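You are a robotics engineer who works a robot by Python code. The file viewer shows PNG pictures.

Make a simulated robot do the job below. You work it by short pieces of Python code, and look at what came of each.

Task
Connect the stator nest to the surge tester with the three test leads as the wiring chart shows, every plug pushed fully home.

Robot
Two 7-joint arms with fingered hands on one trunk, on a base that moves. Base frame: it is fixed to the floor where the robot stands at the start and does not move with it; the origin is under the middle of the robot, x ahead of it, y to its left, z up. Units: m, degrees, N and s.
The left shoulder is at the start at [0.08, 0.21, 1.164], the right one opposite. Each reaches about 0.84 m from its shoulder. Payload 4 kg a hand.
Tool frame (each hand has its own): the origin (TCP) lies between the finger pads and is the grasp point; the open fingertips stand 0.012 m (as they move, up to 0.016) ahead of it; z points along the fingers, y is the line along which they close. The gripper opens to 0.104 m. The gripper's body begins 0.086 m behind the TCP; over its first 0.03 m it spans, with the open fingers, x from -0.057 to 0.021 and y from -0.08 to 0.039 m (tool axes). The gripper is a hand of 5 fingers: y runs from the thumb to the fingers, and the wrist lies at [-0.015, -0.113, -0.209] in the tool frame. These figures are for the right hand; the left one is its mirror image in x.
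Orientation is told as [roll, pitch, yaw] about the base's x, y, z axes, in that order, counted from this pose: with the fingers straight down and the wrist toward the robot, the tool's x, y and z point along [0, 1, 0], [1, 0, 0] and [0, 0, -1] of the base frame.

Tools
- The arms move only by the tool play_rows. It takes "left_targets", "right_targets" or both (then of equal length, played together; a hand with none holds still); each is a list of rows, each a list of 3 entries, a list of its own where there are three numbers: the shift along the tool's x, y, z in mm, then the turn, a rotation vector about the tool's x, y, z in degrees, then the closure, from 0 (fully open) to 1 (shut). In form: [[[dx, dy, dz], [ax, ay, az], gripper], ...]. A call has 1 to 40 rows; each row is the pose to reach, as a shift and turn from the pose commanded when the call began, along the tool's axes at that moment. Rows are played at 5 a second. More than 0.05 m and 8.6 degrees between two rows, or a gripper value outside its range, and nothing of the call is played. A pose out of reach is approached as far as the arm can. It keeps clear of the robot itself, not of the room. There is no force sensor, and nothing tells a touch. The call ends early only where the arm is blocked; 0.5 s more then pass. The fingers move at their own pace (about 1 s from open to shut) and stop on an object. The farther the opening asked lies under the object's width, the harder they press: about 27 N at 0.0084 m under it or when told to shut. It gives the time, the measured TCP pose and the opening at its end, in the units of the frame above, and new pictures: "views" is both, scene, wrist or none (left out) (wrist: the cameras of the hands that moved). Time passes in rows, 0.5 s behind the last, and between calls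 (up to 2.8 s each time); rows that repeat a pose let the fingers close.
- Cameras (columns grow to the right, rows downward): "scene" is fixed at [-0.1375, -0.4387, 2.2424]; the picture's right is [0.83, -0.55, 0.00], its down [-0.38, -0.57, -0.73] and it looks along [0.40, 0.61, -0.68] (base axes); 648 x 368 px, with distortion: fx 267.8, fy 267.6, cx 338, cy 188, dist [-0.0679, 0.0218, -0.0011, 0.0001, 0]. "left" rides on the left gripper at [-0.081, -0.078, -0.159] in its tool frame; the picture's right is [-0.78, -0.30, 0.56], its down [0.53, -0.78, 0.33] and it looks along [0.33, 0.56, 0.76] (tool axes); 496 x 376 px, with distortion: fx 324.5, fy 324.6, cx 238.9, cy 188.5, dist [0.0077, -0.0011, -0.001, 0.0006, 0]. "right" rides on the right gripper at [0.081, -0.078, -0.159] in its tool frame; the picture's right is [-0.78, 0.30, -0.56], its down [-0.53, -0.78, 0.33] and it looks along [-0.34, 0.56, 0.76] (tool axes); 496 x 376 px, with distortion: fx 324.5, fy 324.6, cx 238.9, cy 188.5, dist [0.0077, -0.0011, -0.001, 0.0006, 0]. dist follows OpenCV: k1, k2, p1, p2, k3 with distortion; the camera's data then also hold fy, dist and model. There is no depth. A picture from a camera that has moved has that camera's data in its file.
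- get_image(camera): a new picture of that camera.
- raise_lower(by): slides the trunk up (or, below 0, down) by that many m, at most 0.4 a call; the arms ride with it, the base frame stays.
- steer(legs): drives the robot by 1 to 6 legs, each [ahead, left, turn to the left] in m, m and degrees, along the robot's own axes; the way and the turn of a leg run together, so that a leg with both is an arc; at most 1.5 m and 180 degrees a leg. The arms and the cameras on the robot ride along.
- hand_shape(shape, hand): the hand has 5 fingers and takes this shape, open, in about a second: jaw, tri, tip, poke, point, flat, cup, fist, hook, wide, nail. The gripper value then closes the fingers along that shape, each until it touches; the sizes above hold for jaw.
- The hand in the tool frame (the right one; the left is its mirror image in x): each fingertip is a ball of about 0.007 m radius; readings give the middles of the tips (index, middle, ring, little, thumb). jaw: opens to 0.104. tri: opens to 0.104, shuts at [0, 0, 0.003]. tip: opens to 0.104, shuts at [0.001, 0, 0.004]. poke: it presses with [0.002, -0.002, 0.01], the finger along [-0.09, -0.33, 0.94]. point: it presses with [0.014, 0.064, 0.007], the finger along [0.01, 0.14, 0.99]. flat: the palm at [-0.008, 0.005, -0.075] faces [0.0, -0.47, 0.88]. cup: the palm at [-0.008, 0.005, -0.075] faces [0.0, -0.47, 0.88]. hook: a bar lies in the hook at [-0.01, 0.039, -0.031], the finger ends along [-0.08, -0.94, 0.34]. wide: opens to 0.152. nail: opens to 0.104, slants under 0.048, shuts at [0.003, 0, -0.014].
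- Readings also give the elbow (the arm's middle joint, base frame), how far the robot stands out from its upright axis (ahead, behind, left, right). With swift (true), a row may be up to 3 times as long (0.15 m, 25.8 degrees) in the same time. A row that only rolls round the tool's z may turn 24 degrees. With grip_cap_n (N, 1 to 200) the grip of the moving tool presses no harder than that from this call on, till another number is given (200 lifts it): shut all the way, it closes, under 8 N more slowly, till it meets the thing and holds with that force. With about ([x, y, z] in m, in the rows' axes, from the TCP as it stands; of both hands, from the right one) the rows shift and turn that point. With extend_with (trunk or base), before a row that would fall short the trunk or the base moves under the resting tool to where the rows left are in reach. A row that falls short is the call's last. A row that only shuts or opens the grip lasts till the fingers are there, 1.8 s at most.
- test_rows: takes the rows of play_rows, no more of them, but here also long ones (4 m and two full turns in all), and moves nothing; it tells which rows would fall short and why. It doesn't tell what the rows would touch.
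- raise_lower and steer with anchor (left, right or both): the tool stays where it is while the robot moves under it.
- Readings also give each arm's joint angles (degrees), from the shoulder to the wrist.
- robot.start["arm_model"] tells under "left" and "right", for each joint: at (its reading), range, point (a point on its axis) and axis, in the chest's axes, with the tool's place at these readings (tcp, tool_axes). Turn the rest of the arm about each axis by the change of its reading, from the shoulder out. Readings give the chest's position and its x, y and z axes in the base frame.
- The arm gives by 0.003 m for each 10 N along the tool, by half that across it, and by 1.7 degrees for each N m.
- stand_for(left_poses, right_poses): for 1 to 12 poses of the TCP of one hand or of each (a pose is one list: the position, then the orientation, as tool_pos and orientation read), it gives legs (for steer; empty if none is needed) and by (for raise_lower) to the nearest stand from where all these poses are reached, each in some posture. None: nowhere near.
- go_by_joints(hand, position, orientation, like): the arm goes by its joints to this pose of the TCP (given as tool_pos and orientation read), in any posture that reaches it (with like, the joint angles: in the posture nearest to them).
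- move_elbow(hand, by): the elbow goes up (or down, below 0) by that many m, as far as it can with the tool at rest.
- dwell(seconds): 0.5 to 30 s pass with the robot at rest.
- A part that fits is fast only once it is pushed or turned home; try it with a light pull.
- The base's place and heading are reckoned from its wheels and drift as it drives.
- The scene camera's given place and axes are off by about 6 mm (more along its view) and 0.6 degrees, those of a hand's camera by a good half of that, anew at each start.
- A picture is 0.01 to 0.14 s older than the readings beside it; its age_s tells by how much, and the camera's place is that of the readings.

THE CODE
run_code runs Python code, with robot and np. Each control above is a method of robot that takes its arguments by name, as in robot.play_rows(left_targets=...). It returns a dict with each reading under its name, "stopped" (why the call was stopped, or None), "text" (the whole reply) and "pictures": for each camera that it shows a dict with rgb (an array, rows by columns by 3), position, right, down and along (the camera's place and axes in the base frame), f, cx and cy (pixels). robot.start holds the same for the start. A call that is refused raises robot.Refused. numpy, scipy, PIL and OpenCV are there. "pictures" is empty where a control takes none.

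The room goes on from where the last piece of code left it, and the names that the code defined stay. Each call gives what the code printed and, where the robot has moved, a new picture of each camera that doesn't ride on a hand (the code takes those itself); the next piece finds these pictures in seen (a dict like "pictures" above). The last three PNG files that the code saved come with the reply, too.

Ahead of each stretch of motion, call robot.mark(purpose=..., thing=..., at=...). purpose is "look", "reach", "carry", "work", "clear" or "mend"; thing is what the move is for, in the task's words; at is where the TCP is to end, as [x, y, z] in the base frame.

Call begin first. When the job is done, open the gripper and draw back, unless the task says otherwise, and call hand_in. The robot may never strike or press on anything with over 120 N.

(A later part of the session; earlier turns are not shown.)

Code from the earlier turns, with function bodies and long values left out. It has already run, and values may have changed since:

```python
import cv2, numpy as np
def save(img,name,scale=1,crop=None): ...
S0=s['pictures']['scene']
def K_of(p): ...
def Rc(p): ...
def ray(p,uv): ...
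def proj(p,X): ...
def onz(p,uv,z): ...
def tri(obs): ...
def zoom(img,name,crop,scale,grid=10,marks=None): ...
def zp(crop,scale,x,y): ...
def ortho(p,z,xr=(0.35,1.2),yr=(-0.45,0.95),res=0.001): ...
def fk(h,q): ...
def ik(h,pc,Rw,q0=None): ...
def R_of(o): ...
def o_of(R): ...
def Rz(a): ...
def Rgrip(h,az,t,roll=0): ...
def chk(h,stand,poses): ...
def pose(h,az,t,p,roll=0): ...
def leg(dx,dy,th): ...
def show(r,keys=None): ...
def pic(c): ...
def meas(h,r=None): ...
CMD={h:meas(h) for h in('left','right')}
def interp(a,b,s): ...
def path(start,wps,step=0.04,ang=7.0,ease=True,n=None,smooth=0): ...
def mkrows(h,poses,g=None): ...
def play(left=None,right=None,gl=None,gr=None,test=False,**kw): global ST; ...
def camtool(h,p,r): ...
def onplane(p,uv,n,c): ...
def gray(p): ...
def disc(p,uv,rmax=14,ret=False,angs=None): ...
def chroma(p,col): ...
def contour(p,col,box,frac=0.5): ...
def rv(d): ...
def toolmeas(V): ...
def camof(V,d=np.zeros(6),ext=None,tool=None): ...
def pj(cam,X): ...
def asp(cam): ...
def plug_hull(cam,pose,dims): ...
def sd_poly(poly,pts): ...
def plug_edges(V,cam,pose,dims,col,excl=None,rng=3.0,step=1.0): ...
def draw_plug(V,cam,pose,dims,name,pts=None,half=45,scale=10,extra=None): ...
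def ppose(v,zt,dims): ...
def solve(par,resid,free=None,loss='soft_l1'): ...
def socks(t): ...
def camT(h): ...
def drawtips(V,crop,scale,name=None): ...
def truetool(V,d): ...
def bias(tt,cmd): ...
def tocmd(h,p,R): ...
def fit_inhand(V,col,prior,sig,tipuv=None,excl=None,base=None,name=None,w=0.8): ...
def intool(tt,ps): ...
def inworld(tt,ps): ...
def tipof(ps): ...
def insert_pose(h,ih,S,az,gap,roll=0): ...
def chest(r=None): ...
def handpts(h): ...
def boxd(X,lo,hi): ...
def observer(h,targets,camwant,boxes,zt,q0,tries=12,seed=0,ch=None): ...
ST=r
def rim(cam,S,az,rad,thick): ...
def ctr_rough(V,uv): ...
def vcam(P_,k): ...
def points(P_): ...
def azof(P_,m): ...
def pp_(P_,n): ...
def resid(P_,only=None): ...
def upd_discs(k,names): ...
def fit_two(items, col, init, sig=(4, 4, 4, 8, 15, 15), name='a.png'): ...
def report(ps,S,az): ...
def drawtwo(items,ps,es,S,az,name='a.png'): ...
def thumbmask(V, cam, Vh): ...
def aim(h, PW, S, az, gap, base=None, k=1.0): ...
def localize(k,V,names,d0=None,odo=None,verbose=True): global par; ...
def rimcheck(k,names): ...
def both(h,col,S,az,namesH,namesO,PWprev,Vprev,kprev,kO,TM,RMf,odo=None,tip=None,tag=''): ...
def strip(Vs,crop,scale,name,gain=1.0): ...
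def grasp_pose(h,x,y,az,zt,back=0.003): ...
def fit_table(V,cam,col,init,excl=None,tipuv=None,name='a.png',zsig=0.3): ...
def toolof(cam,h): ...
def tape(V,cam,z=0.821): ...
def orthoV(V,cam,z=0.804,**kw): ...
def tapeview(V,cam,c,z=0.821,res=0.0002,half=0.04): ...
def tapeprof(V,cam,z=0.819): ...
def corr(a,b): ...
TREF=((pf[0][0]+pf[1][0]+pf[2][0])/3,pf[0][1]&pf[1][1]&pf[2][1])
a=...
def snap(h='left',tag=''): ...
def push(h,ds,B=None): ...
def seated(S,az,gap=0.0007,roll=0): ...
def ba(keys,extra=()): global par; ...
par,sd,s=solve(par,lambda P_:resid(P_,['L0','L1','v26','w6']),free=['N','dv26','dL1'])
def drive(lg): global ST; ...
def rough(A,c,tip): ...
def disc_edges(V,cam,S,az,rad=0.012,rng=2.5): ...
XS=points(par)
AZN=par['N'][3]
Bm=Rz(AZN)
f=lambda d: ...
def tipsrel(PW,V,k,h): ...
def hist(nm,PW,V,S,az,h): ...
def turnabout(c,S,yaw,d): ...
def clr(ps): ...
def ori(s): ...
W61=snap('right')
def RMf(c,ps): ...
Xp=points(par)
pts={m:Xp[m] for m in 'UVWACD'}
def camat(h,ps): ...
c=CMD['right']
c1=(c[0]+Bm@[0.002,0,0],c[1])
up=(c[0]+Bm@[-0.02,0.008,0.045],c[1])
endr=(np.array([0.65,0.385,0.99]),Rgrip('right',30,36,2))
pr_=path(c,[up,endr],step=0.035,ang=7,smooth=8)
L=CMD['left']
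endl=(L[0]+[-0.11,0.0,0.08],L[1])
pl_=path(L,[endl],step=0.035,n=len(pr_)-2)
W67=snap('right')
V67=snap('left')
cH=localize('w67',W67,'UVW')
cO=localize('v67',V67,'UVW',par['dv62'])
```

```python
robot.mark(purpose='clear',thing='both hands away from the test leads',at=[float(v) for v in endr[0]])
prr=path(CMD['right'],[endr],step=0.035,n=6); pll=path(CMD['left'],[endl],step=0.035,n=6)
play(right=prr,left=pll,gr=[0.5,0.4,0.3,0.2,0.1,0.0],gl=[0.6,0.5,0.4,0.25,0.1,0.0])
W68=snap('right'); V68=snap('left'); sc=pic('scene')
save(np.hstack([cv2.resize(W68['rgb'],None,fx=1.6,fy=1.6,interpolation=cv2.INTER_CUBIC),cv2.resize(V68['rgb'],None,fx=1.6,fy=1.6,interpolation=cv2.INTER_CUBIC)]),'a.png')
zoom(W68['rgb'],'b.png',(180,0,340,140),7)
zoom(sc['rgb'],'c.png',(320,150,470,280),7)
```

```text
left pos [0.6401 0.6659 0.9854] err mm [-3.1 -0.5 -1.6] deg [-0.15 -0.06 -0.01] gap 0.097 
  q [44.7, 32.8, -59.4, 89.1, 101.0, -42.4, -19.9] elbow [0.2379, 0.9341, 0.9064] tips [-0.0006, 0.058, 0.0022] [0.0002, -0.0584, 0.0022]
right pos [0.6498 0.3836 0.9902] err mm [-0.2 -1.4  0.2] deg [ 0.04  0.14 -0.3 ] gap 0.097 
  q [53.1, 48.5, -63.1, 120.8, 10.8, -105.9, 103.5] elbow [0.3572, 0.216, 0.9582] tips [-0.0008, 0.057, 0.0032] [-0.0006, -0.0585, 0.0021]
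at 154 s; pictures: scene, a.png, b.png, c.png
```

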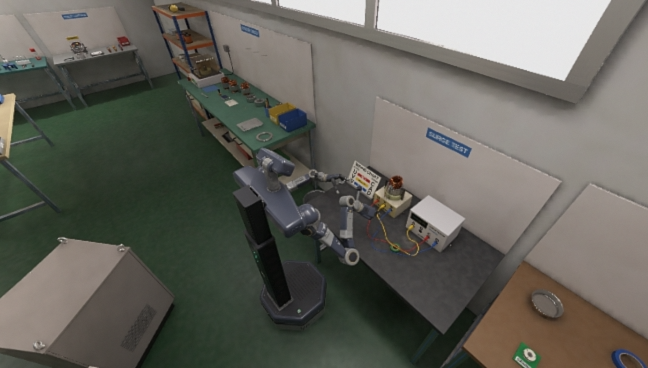

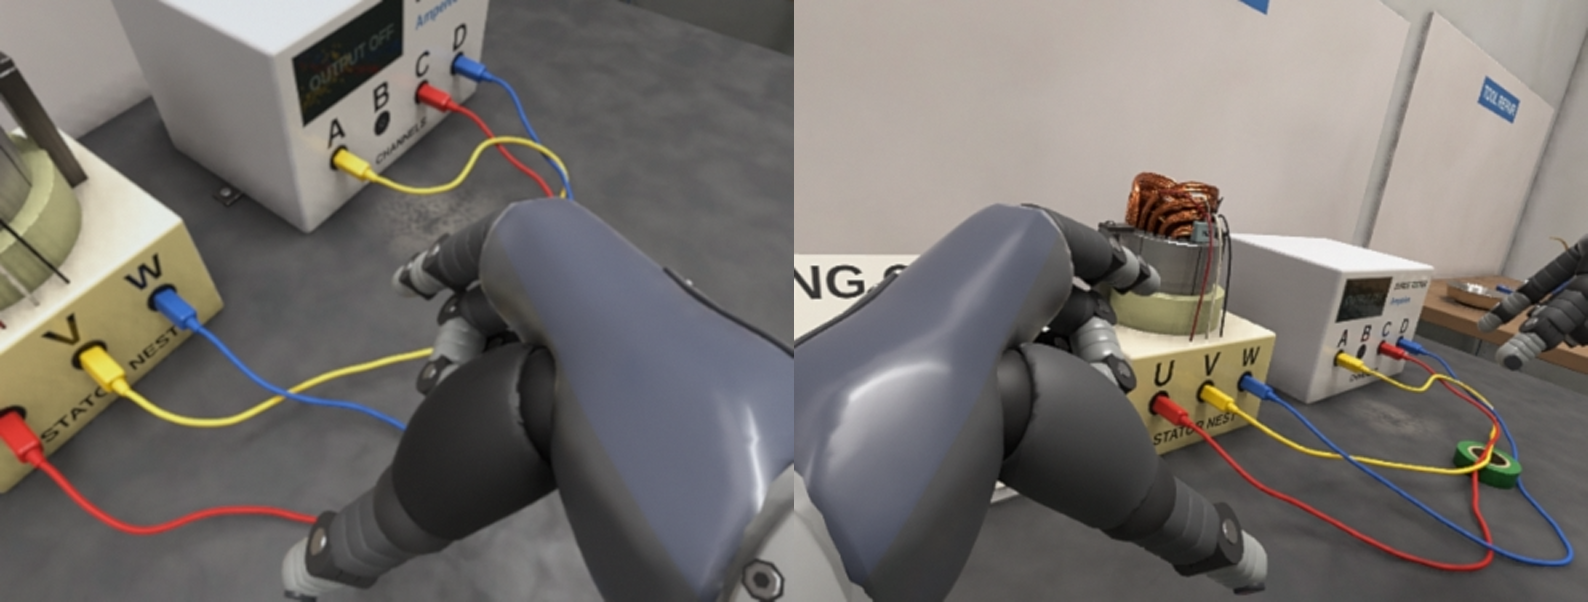

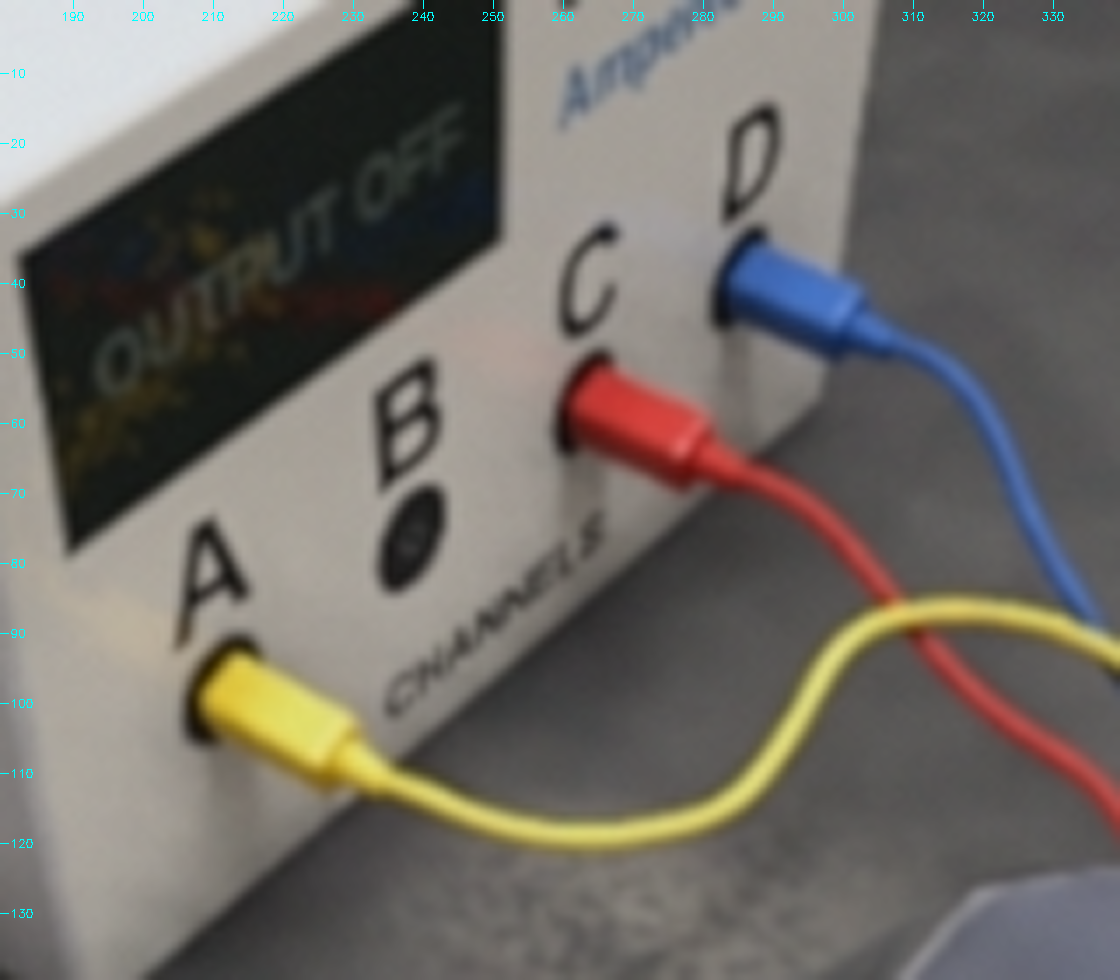

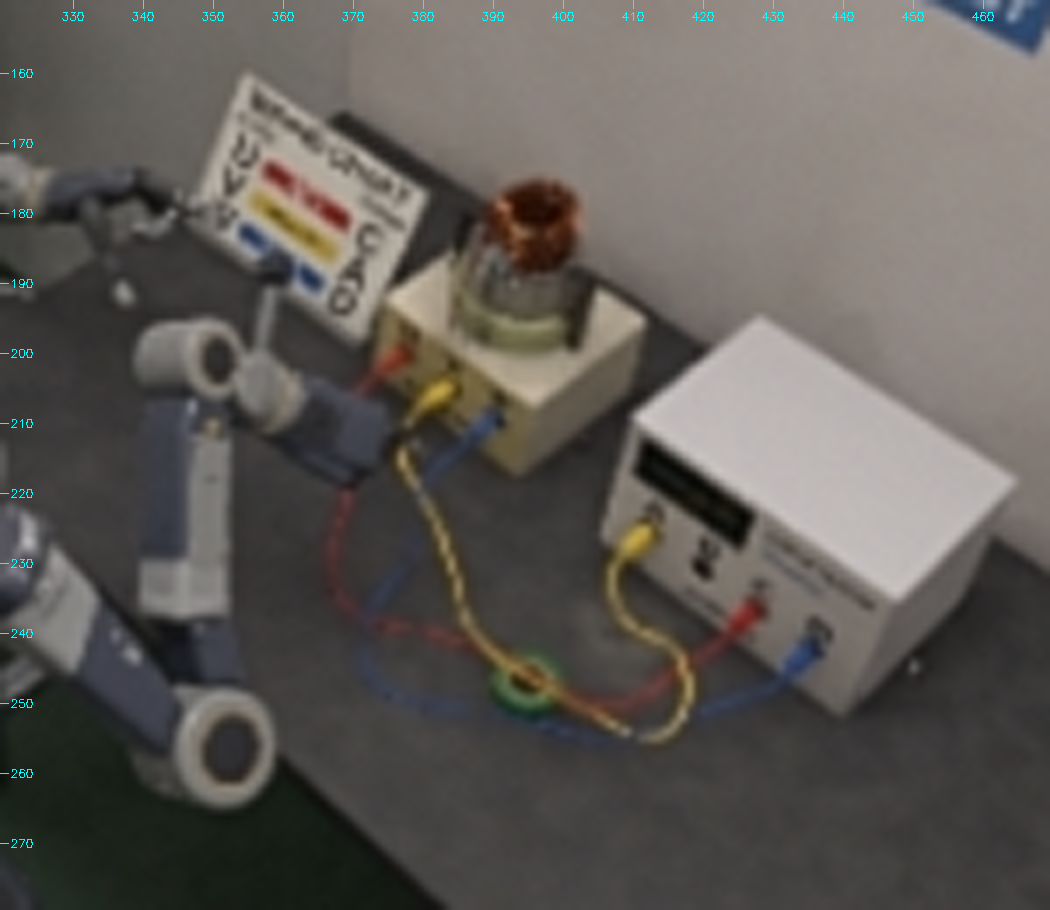

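```python
cH=localize('w68',W68,'ABCD'); cO=localize('v68',V68,'ABCD')
for m,col in [('A','yellow'),('C','red'),('D','blue')]:
    items=[(W68,cH,None,None),(V68,cO,None,None)]
    PW,es=fit_two(items,col,seated(Xp[m],AZN,roll=-20),sig=(4,0.5,0.5,10,2,2)); print(m,end=' '); report(PW,Xp[m],AZN)
for nm,V,cm in [('W61',W61,camof(W61)),('W67',W67,vcam(par,'w67'))]:
    try:
        p=tapeprof(V,cm); print(nm,np.round(p[2],4),p[1].sum(),corr(TREF,p))
    except Exception as e: print(nm,e)
print('ref',np.round(TREF[2],4))
a=S0['rgb'] if isinstance(S0,dict) and 'rgb' in S0 else robot.start['pictures']['scene']['rgb']
save(np.hstack([cv2.resize(a[140:290,300:480],None,fx=4,fy=4,interpolation=cv2.INTER_CUBIC),cv2.resize(sc['rgb'][140:290,300:480],None,fx=4,fy=4,interpolation=cv2.INTER_CUBIC)]),'a.png')
```

```text
w68 [ 0.1  -0.57  0.36 -0.01 -0.02 -0.03] {'A': 6, 'B': 42, 'C': 11, 'D': 16}
v68 [ 0.28  0.21 -0.2   0.03  0.    0.08] {'A': 2, 'B': 31, 'C': 7, 'D': 5}
d [ 0.04 -0.29 -0.02 -5.04 -0.54  0.28] +- [0.43 0.2  0.35 2.22 1.69 0.93] n [56, 42] cost 2.9
A tip rel. hole (ahead,left,up) mm [13.49 -0.04  0.78] body gap 0.66 yaw 0.5 pitch up 0.4
d [ 0.11 -0.11  0.57 -8.65  0.34 -0.81] +- [0.47 0.33 0.49 3.16 1.7  1.19] n [53, 38] cost 4.0
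C tip rel. hole (ahead,left,up) mm [13.57 -0.37  1.08] body gap 0.59 yaw -0.9 pitch up 0.0
d [  0.78  -0.61  -0.05 -15.87  -1.7   -0.74] +- [0.49 0.36 0.42 2.96 2.52 1.42] n [49, 38] cost 9.5
D tip rel. hole (ahead,left,up) mm [14.22 -0.52  1.62] body gap -0.07 yaw 0.1 pitch up 1.8
W61 [0.6958 0.1744] 295 (12, 0.38)
W67 [0.6959 0.1742] 294 (13, 0.46)
Traceback (most recent call last):
  File "code128", line 9, in <module>
    print('ref',np.round(TREF[2],4))
                         ~~~~^^^
IndexError: tuple index out of range
at 154 s; pictures: none, as the robot has not moved
```

```python
a=robot.start['pictures']['scene']['rgb']
save(np.hstack([cv2.resize(a[140:290,300:480],None,fx=4,fy=4,interpolation=cv2.INTER_CUBIC),cv2.resize(sc['rgb'][140:290,300:480],None,fx=4,fy=4,interpolation=cv2.INTER_CUBIC)]),'a.png')
```

```text
at 154 s; pictures: a.png
```

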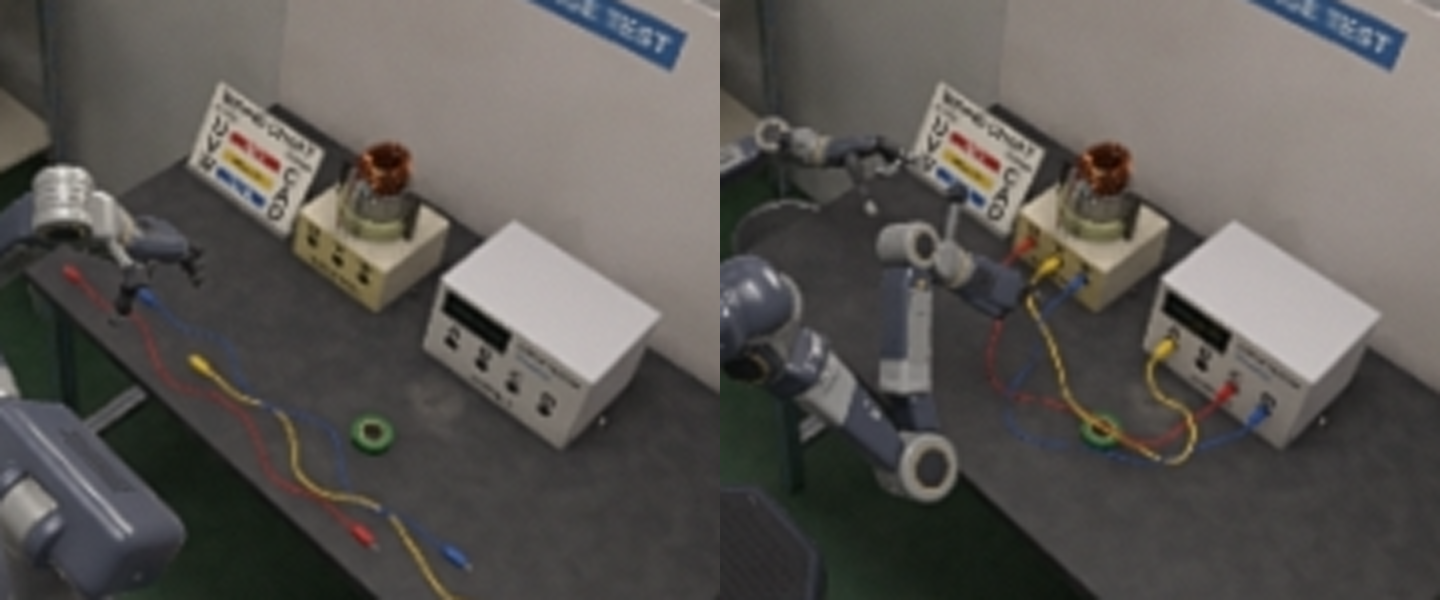

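Request:
hand_in()

```text
Handed in.
```

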